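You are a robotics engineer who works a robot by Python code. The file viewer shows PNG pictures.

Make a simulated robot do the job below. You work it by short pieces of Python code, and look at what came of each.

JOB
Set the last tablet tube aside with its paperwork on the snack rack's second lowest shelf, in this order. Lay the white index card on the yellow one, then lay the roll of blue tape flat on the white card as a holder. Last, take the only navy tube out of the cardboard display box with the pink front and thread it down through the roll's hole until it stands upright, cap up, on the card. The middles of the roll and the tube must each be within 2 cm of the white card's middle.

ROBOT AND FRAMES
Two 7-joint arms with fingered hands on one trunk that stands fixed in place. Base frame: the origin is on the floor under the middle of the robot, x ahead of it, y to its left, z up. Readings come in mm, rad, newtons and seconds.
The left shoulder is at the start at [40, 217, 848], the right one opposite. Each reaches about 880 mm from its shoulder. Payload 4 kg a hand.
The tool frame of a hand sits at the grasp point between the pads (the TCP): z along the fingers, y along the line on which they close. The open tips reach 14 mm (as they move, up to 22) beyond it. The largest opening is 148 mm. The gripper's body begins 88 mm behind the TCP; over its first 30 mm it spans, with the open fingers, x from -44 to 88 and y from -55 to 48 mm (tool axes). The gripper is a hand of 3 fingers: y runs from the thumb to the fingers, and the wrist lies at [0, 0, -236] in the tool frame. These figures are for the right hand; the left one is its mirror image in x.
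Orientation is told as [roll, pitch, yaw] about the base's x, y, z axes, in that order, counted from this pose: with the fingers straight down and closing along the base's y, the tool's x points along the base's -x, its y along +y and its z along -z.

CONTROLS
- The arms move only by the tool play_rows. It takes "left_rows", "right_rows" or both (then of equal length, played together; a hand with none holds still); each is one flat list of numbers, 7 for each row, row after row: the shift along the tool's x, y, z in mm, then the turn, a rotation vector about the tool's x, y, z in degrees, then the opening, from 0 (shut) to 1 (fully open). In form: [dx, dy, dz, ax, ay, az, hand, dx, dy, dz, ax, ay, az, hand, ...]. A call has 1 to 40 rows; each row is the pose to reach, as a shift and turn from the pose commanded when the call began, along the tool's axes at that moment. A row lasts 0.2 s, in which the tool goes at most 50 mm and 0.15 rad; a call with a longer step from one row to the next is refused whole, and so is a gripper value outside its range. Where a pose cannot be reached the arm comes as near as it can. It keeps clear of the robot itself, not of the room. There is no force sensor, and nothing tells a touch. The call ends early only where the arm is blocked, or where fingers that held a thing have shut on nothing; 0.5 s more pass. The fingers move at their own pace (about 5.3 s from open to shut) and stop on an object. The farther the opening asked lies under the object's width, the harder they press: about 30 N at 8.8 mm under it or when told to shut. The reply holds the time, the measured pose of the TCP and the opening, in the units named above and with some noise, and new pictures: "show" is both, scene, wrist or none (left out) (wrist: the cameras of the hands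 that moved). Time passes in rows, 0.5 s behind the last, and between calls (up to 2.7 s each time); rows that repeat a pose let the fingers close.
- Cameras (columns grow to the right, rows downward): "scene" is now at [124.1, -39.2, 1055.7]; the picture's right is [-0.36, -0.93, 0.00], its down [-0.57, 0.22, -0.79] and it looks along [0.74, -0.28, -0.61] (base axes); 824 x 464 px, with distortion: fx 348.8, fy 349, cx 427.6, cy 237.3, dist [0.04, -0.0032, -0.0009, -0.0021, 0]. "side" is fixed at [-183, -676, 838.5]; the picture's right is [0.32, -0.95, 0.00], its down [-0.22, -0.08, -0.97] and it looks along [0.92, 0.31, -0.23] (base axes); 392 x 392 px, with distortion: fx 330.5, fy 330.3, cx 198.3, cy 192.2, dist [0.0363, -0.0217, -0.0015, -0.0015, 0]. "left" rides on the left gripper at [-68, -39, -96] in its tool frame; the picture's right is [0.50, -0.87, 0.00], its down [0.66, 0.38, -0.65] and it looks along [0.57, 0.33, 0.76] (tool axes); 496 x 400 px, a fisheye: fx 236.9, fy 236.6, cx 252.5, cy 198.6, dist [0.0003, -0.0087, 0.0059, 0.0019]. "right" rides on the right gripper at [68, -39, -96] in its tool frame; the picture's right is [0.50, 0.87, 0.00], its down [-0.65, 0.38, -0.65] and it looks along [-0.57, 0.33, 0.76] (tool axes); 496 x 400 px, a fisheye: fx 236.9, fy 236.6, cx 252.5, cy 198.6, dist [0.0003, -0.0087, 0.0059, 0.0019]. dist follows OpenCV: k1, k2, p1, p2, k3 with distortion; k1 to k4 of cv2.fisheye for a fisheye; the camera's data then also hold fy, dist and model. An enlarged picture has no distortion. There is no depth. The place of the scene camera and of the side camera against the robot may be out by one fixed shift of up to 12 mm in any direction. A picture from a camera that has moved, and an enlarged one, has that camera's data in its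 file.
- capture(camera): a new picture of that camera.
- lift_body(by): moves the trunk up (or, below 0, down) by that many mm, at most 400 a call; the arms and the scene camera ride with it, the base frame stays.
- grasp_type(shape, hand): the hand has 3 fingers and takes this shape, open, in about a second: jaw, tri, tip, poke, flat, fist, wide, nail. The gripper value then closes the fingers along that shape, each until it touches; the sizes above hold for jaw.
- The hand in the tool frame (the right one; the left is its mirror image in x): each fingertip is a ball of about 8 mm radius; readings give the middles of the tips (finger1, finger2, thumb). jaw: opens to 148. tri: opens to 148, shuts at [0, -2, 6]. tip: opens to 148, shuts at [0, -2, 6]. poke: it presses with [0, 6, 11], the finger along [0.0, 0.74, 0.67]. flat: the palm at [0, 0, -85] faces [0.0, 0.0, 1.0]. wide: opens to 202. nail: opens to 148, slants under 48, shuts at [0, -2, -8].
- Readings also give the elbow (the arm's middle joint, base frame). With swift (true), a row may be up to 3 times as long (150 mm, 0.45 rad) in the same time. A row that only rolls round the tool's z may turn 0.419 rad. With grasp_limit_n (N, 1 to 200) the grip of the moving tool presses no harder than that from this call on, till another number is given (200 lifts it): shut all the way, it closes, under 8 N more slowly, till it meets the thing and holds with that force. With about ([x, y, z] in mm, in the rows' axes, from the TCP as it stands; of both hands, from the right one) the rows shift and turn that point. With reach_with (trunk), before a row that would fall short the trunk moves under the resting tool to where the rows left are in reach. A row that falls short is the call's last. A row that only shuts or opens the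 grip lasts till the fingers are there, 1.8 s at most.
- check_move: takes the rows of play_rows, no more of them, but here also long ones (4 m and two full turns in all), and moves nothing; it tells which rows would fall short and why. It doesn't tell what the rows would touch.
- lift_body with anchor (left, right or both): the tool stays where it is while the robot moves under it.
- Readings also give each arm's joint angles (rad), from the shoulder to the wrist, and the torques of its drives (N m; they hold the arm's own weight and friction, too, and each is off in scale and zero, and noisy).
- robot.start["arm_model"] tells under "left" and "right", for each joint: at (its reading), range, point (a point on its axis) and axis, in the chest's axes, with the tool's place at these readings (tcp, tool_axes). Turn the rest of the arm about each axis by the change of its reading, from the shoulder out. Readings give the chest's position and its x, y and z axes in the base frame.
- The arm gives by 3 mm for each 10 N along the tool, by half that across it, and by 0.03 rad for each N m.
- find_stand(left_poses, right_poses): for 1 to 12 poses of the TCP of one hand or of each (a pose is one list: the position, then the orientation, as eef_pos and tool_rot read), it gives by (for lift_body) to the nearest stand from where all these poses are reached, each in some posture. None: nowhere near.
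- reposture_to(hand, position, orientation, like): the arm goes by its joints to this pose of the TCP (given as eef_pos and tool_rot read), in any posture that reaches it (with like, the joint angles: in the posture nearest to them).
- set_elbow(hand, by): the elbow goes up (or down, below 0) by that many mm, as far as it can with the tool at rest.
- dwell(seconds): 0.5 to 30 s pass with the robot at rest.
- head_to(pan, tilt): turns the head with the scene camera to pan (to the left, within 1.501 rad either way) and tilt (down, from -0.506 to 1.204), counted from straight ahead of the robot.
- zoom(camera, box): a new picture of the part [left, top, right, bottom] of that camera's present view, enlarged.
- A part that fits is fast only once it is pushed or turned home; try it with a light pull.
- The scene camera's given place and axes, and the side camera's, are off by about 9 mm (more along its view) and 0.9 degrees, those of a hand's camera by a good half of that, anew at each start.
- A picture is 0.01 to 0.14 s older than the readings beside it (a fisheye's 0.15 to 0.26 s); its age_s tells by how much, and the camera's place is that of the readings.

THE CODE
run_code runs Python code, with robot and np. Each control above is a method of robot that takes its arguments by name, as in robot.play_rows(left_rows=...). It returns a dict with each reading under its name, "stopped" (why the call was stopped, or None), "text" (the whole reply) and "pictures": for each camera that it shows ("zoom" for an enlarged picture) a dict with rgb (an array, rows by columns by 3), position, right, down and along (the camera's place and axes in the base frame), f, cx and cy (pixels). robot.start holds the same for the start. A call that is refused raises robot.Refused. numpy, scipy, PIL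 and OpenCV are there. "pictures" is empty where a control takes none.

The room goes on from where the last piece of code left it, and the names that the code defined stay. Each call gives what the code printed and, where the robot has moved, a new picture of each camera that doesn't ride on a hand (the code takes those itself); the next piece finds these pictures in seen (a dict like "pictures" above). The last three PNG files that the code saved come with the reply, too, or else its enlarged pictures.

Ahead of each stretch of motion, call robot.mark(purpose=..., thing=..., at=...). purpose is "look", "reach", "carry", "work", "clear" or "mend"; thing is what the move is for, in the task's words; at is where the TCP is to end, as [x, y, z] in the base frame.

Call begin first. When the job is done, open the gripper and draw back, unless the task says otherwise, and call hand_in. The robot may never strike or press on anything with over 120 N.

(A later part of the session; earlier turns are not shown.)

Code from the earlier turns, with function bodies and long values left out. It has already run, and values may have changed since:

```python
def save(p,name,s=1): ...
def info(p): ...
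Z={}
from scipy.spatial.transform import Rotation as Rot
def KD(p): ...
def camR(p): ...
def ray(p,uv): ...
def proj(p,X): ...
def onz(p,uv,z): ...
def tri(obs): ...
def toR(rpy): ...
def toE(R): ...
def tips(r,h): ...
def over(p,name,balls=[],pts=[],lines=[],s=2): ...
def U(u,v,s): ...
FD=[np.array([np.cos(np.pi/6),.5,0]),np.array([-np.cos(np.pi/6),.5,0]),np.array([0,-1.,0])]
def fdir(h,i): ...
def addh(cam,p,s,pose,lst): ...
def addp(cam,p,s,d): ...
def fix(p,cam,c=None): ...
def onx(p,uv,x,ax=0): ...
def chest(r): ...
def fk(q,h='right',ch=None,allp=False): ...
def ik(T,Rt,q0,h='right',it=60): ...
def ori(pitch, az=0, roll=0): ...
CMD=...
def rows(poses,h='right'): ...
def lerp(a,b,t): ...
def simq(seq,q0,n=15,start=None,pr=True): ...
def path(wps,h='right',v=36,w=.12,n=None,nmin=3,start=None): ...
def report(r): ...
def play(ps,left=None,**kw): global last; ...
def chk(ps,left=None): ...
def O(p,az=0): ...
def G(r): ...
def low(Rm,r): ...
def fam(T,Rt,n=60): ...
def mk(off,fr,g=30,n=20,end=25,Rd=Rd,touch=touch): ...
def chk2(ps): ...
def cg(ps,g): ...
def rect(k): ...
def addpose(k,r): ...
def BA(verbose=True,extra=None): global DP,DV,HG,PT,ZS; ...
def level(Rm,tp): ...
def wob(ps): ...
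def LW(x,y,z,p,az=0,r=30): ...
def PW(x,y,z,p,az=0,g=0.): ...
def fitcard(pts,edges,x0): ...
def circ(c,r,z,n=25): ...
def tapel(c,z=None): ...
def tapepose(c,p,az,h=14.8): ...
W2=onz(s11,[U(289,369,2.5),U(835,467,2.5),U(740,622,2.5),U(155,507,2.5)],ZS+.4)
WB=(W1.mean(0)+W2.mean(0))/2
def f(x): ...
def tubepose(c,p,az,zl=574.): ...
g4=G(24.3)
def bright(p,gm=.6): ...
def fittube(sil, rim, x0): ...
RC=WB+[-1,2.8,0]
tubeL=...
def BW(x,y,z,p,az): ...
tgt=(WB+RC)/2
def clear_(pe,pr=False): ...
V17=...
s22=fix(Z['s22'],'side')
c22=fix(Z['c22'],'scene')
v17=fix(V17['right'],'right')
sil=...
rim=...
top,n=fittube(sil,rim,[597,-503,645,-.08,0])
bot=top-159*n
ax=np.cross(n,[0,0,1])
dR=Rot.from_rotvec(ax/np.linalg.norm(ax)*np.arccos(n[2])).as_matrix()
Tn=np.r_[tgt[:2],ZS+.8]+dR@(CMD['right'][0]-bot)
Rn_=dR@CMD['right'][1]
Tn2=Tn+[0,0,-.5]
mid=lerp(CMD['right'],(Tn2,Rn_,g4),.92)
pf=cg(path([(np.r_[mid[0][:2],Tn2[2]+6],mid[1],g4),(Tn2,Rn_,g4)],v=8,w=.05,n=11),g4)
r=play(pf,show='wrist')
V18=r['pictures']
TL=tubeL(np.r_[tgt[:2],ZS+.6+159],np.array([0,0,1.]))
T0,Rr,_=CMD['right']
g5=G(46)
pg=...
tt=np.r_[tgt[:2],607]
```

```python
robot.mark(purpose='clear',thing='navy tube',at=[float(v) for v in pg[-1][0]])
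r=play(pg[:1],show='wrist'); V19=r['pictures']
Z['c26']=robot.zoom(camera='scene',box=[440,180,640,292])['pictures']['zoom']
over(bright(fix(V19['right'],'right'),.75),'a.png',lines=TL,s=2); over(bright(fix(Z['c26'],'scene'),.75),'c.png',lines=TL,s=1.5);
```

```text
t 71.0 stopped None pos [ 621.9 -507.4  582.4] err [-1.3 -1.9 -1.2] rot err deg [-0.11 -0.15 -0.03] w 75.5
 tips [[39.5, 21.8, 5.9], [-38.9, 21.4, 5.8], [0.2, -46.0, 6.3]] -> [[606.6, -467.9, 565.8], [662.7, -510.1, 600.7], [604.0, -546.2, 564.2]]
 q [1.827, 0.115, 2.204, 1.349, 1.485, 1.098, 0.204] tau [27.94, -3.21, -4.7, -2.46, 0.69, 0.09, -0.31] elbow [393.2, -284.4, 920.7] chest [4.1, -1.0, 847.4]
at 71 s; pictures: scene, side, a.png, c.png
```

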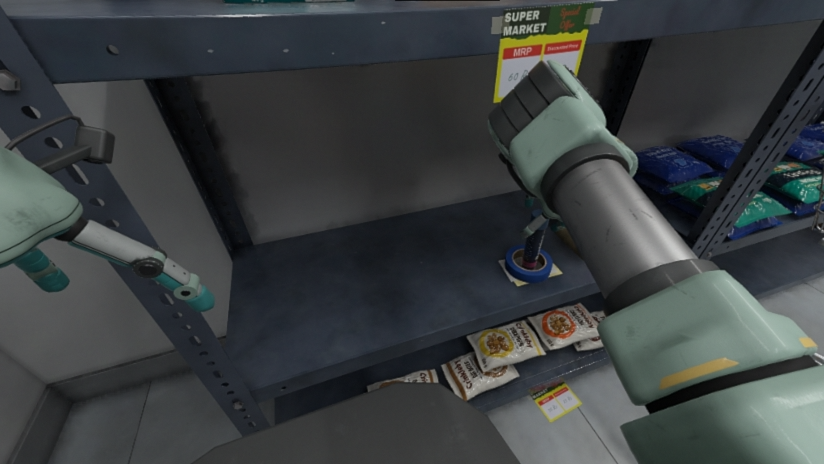

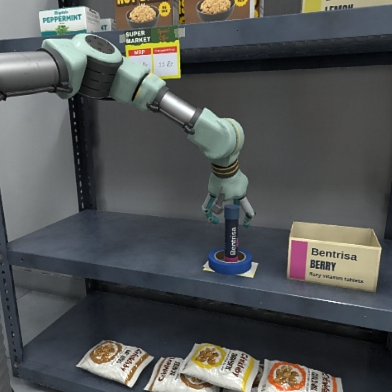

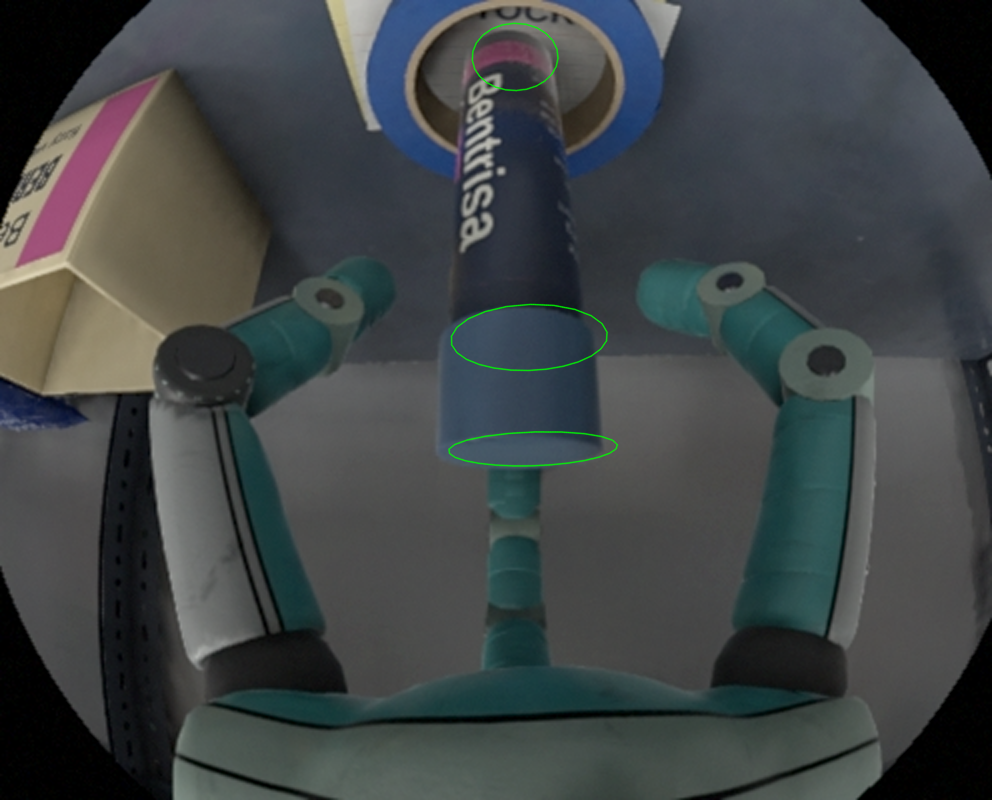

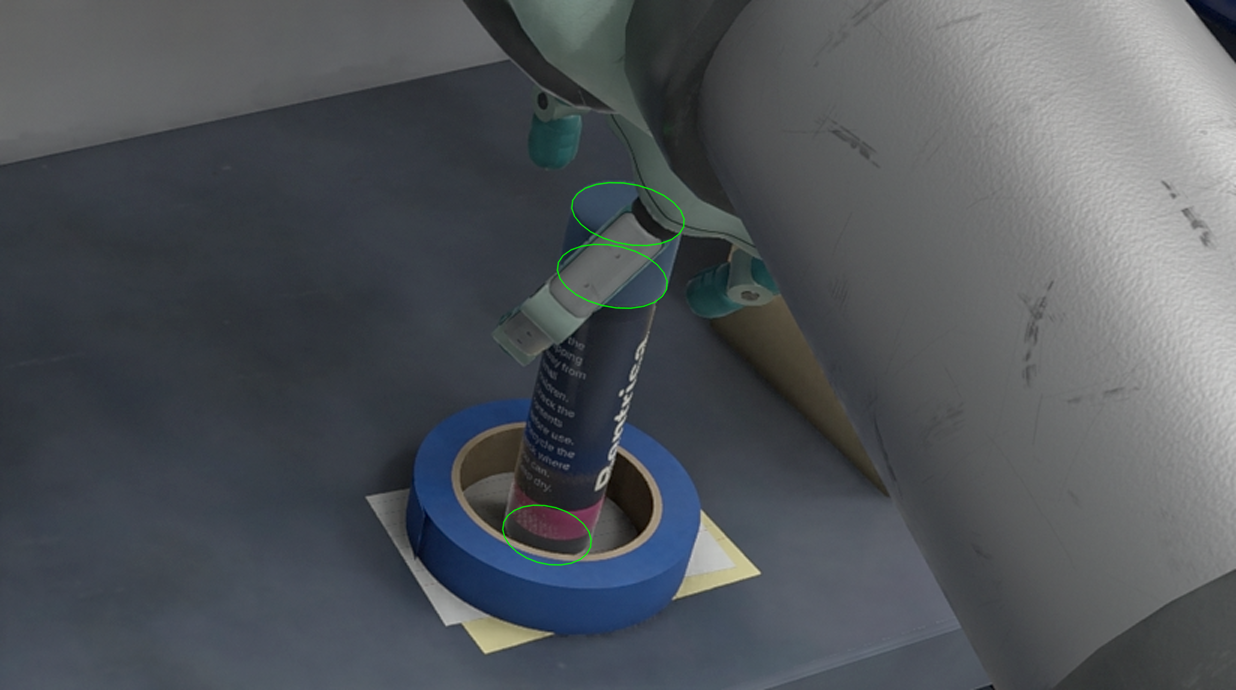

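```python
ph=cg(pg[1:],1.0)
if chk(ph):
    r=play(ph,show='both'); V20=r['pictures']
    Z['s27']=robot.zoom(camera='side',box=[180,190,280,290])['pictures']['zoom']
    Z['c27']=robot.zoom(camera='scene',box=[450,195,620,292])['pictures']['zoom']
    Z['s28']=robot.zoom(camera='side',box=[262,195,392,325])['pictures']['zoom']
    over(fix(Z['s28'],'side'),'a.png',pts=[PT[k] for k in ('bFL','bFR','bBR','s_bFL','s_bFR')],s=2)
    LL=TL+tapel(RC,ZS+.6)[:2]+[list(W2)+[W2[0]]]
    over(bright(fix(Z['s27'],'side'),.75),'b.png',lines=LL,s=2.5); over(bright(fix(Z['c27'],'scene'),.75),'c.png',lines=LL,s=1.5)
    print('white',WB,'roll',RC,'tube',tgt)
```

```text
15 rows: every row is in reach
t 74.4 stopped None pos [ 462.6 -504.9  639.2] err [-0.6  0.6  0.6] rot err deg [-0.08 -0.04 -0.12] w 147.7
 tips [[70.7, 41.1, 5.5], [-70.7, 40.5, 6.4], [0.2, -82.0, 5.4]] -> [[441.0, -433.2, 606.0], [523.7, -507.4, 693.4], [435.3, -574.9, 605.9]]
 q [2.103, 0.22, 2.183, 2.103, 1.7, 1.482, -0.808] tau [20.74, -5.96, -3.69, -1.07, 0.65, 0.54, -0.38] elbow [352.6, -318.5, 1009.8] chest [2.8, 0.0, 847.7]
white [ 612.12  -505.704  447.85 ] roll [ 611.12  -502.904  447.85 ] tube [ 611.62  -504.304  447.85 ]
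at 74 s; pictures: scene, side, a.png, b.png, c.png
```

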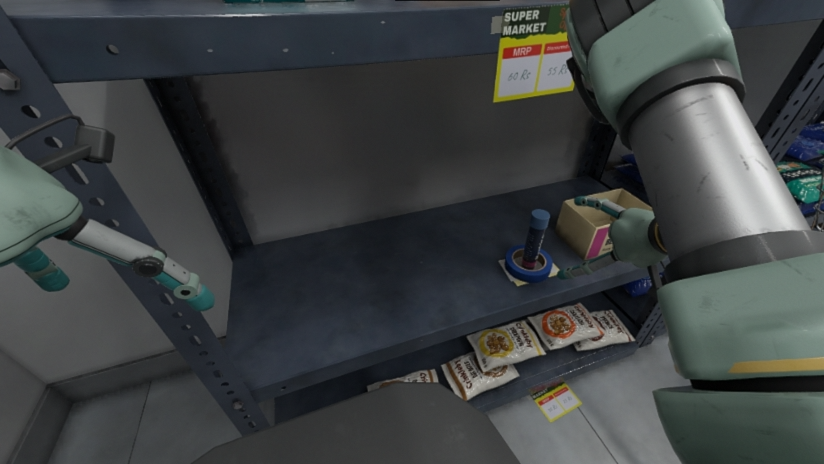

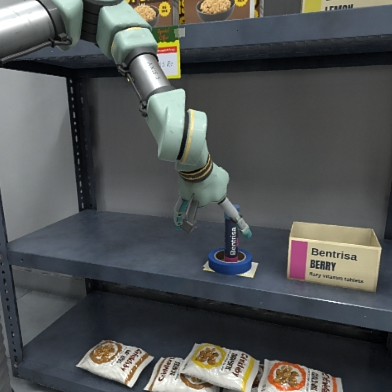

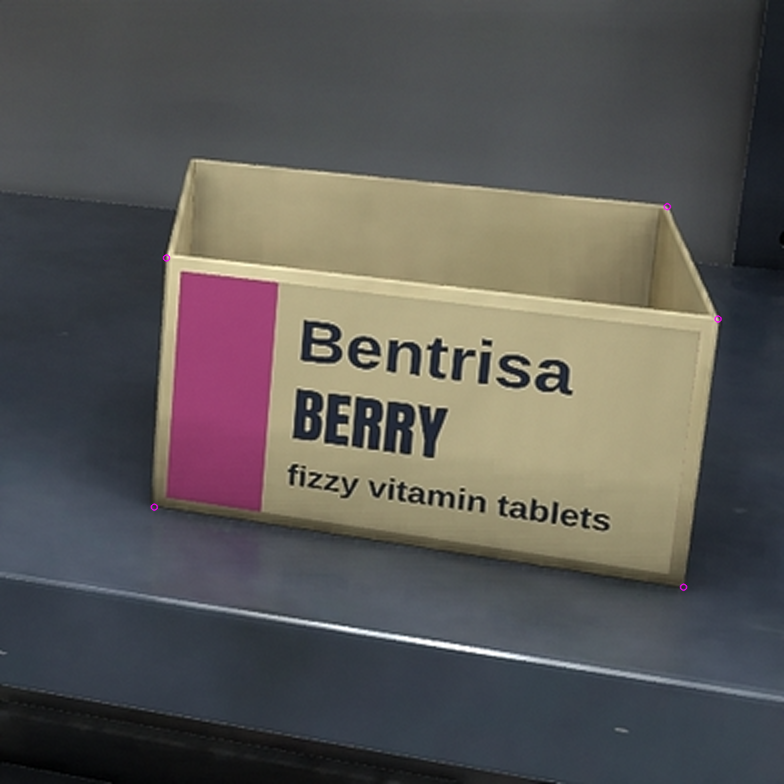

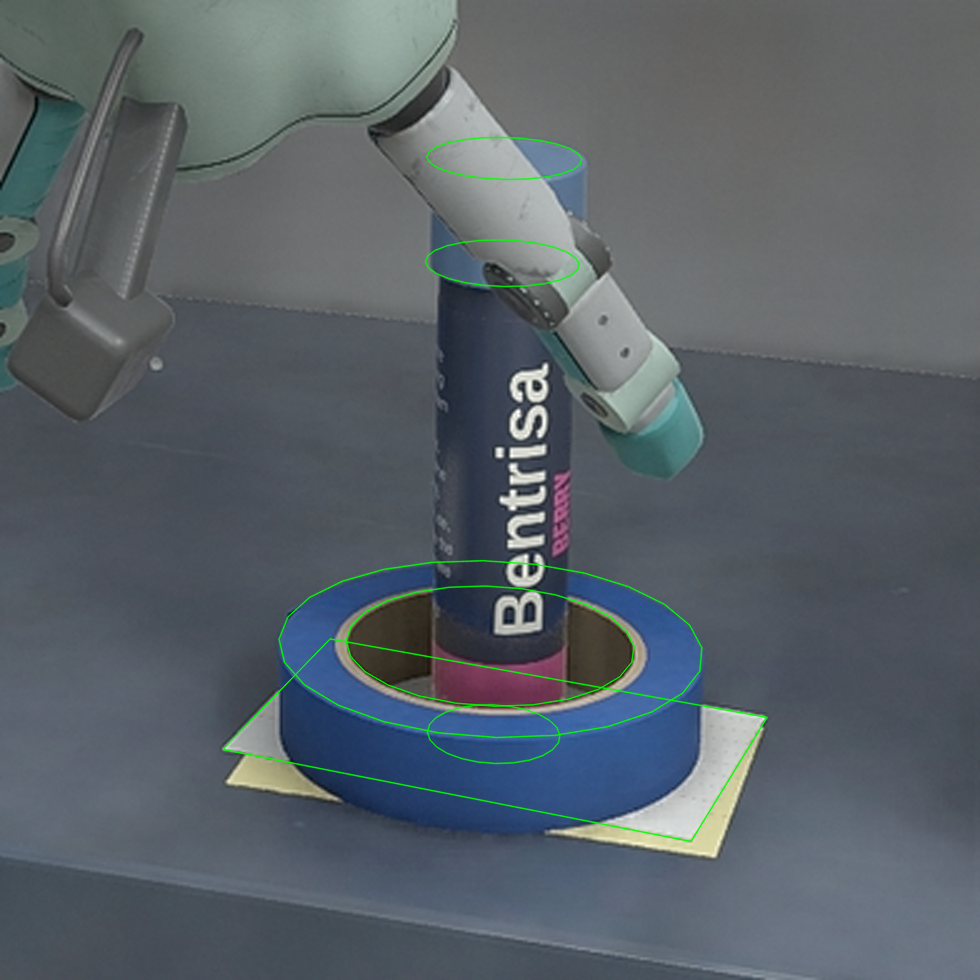

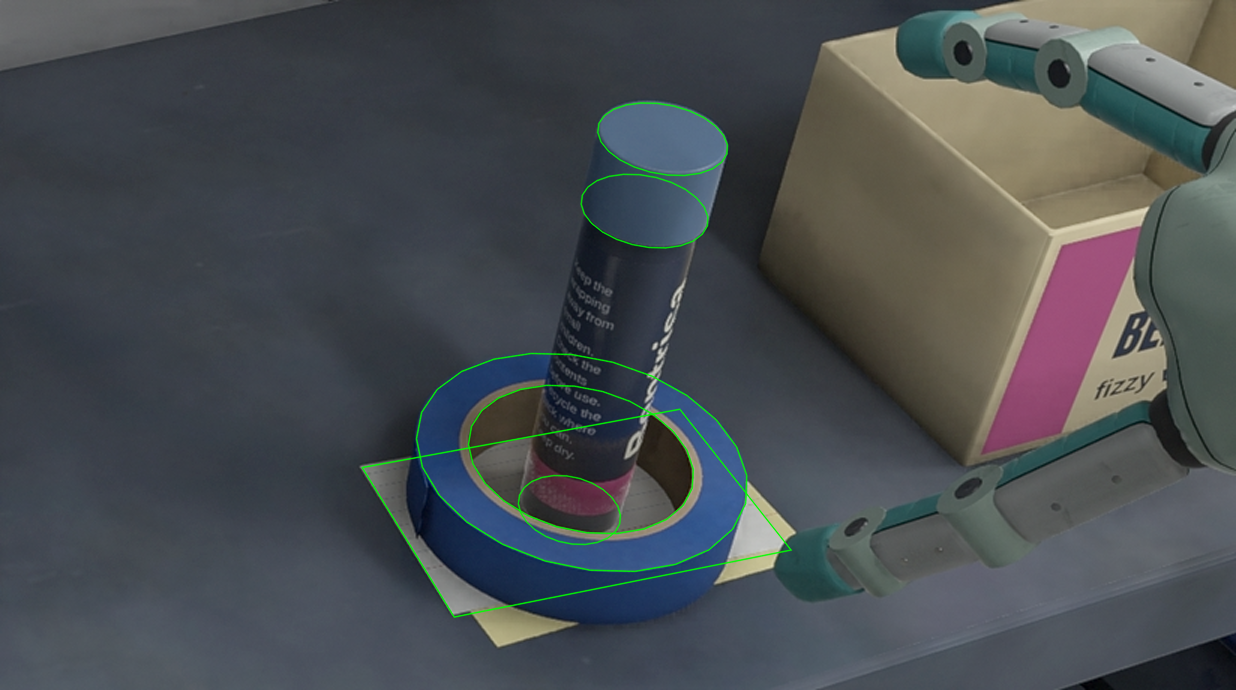

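Request:
hand_in()

```text
Handed in.
```

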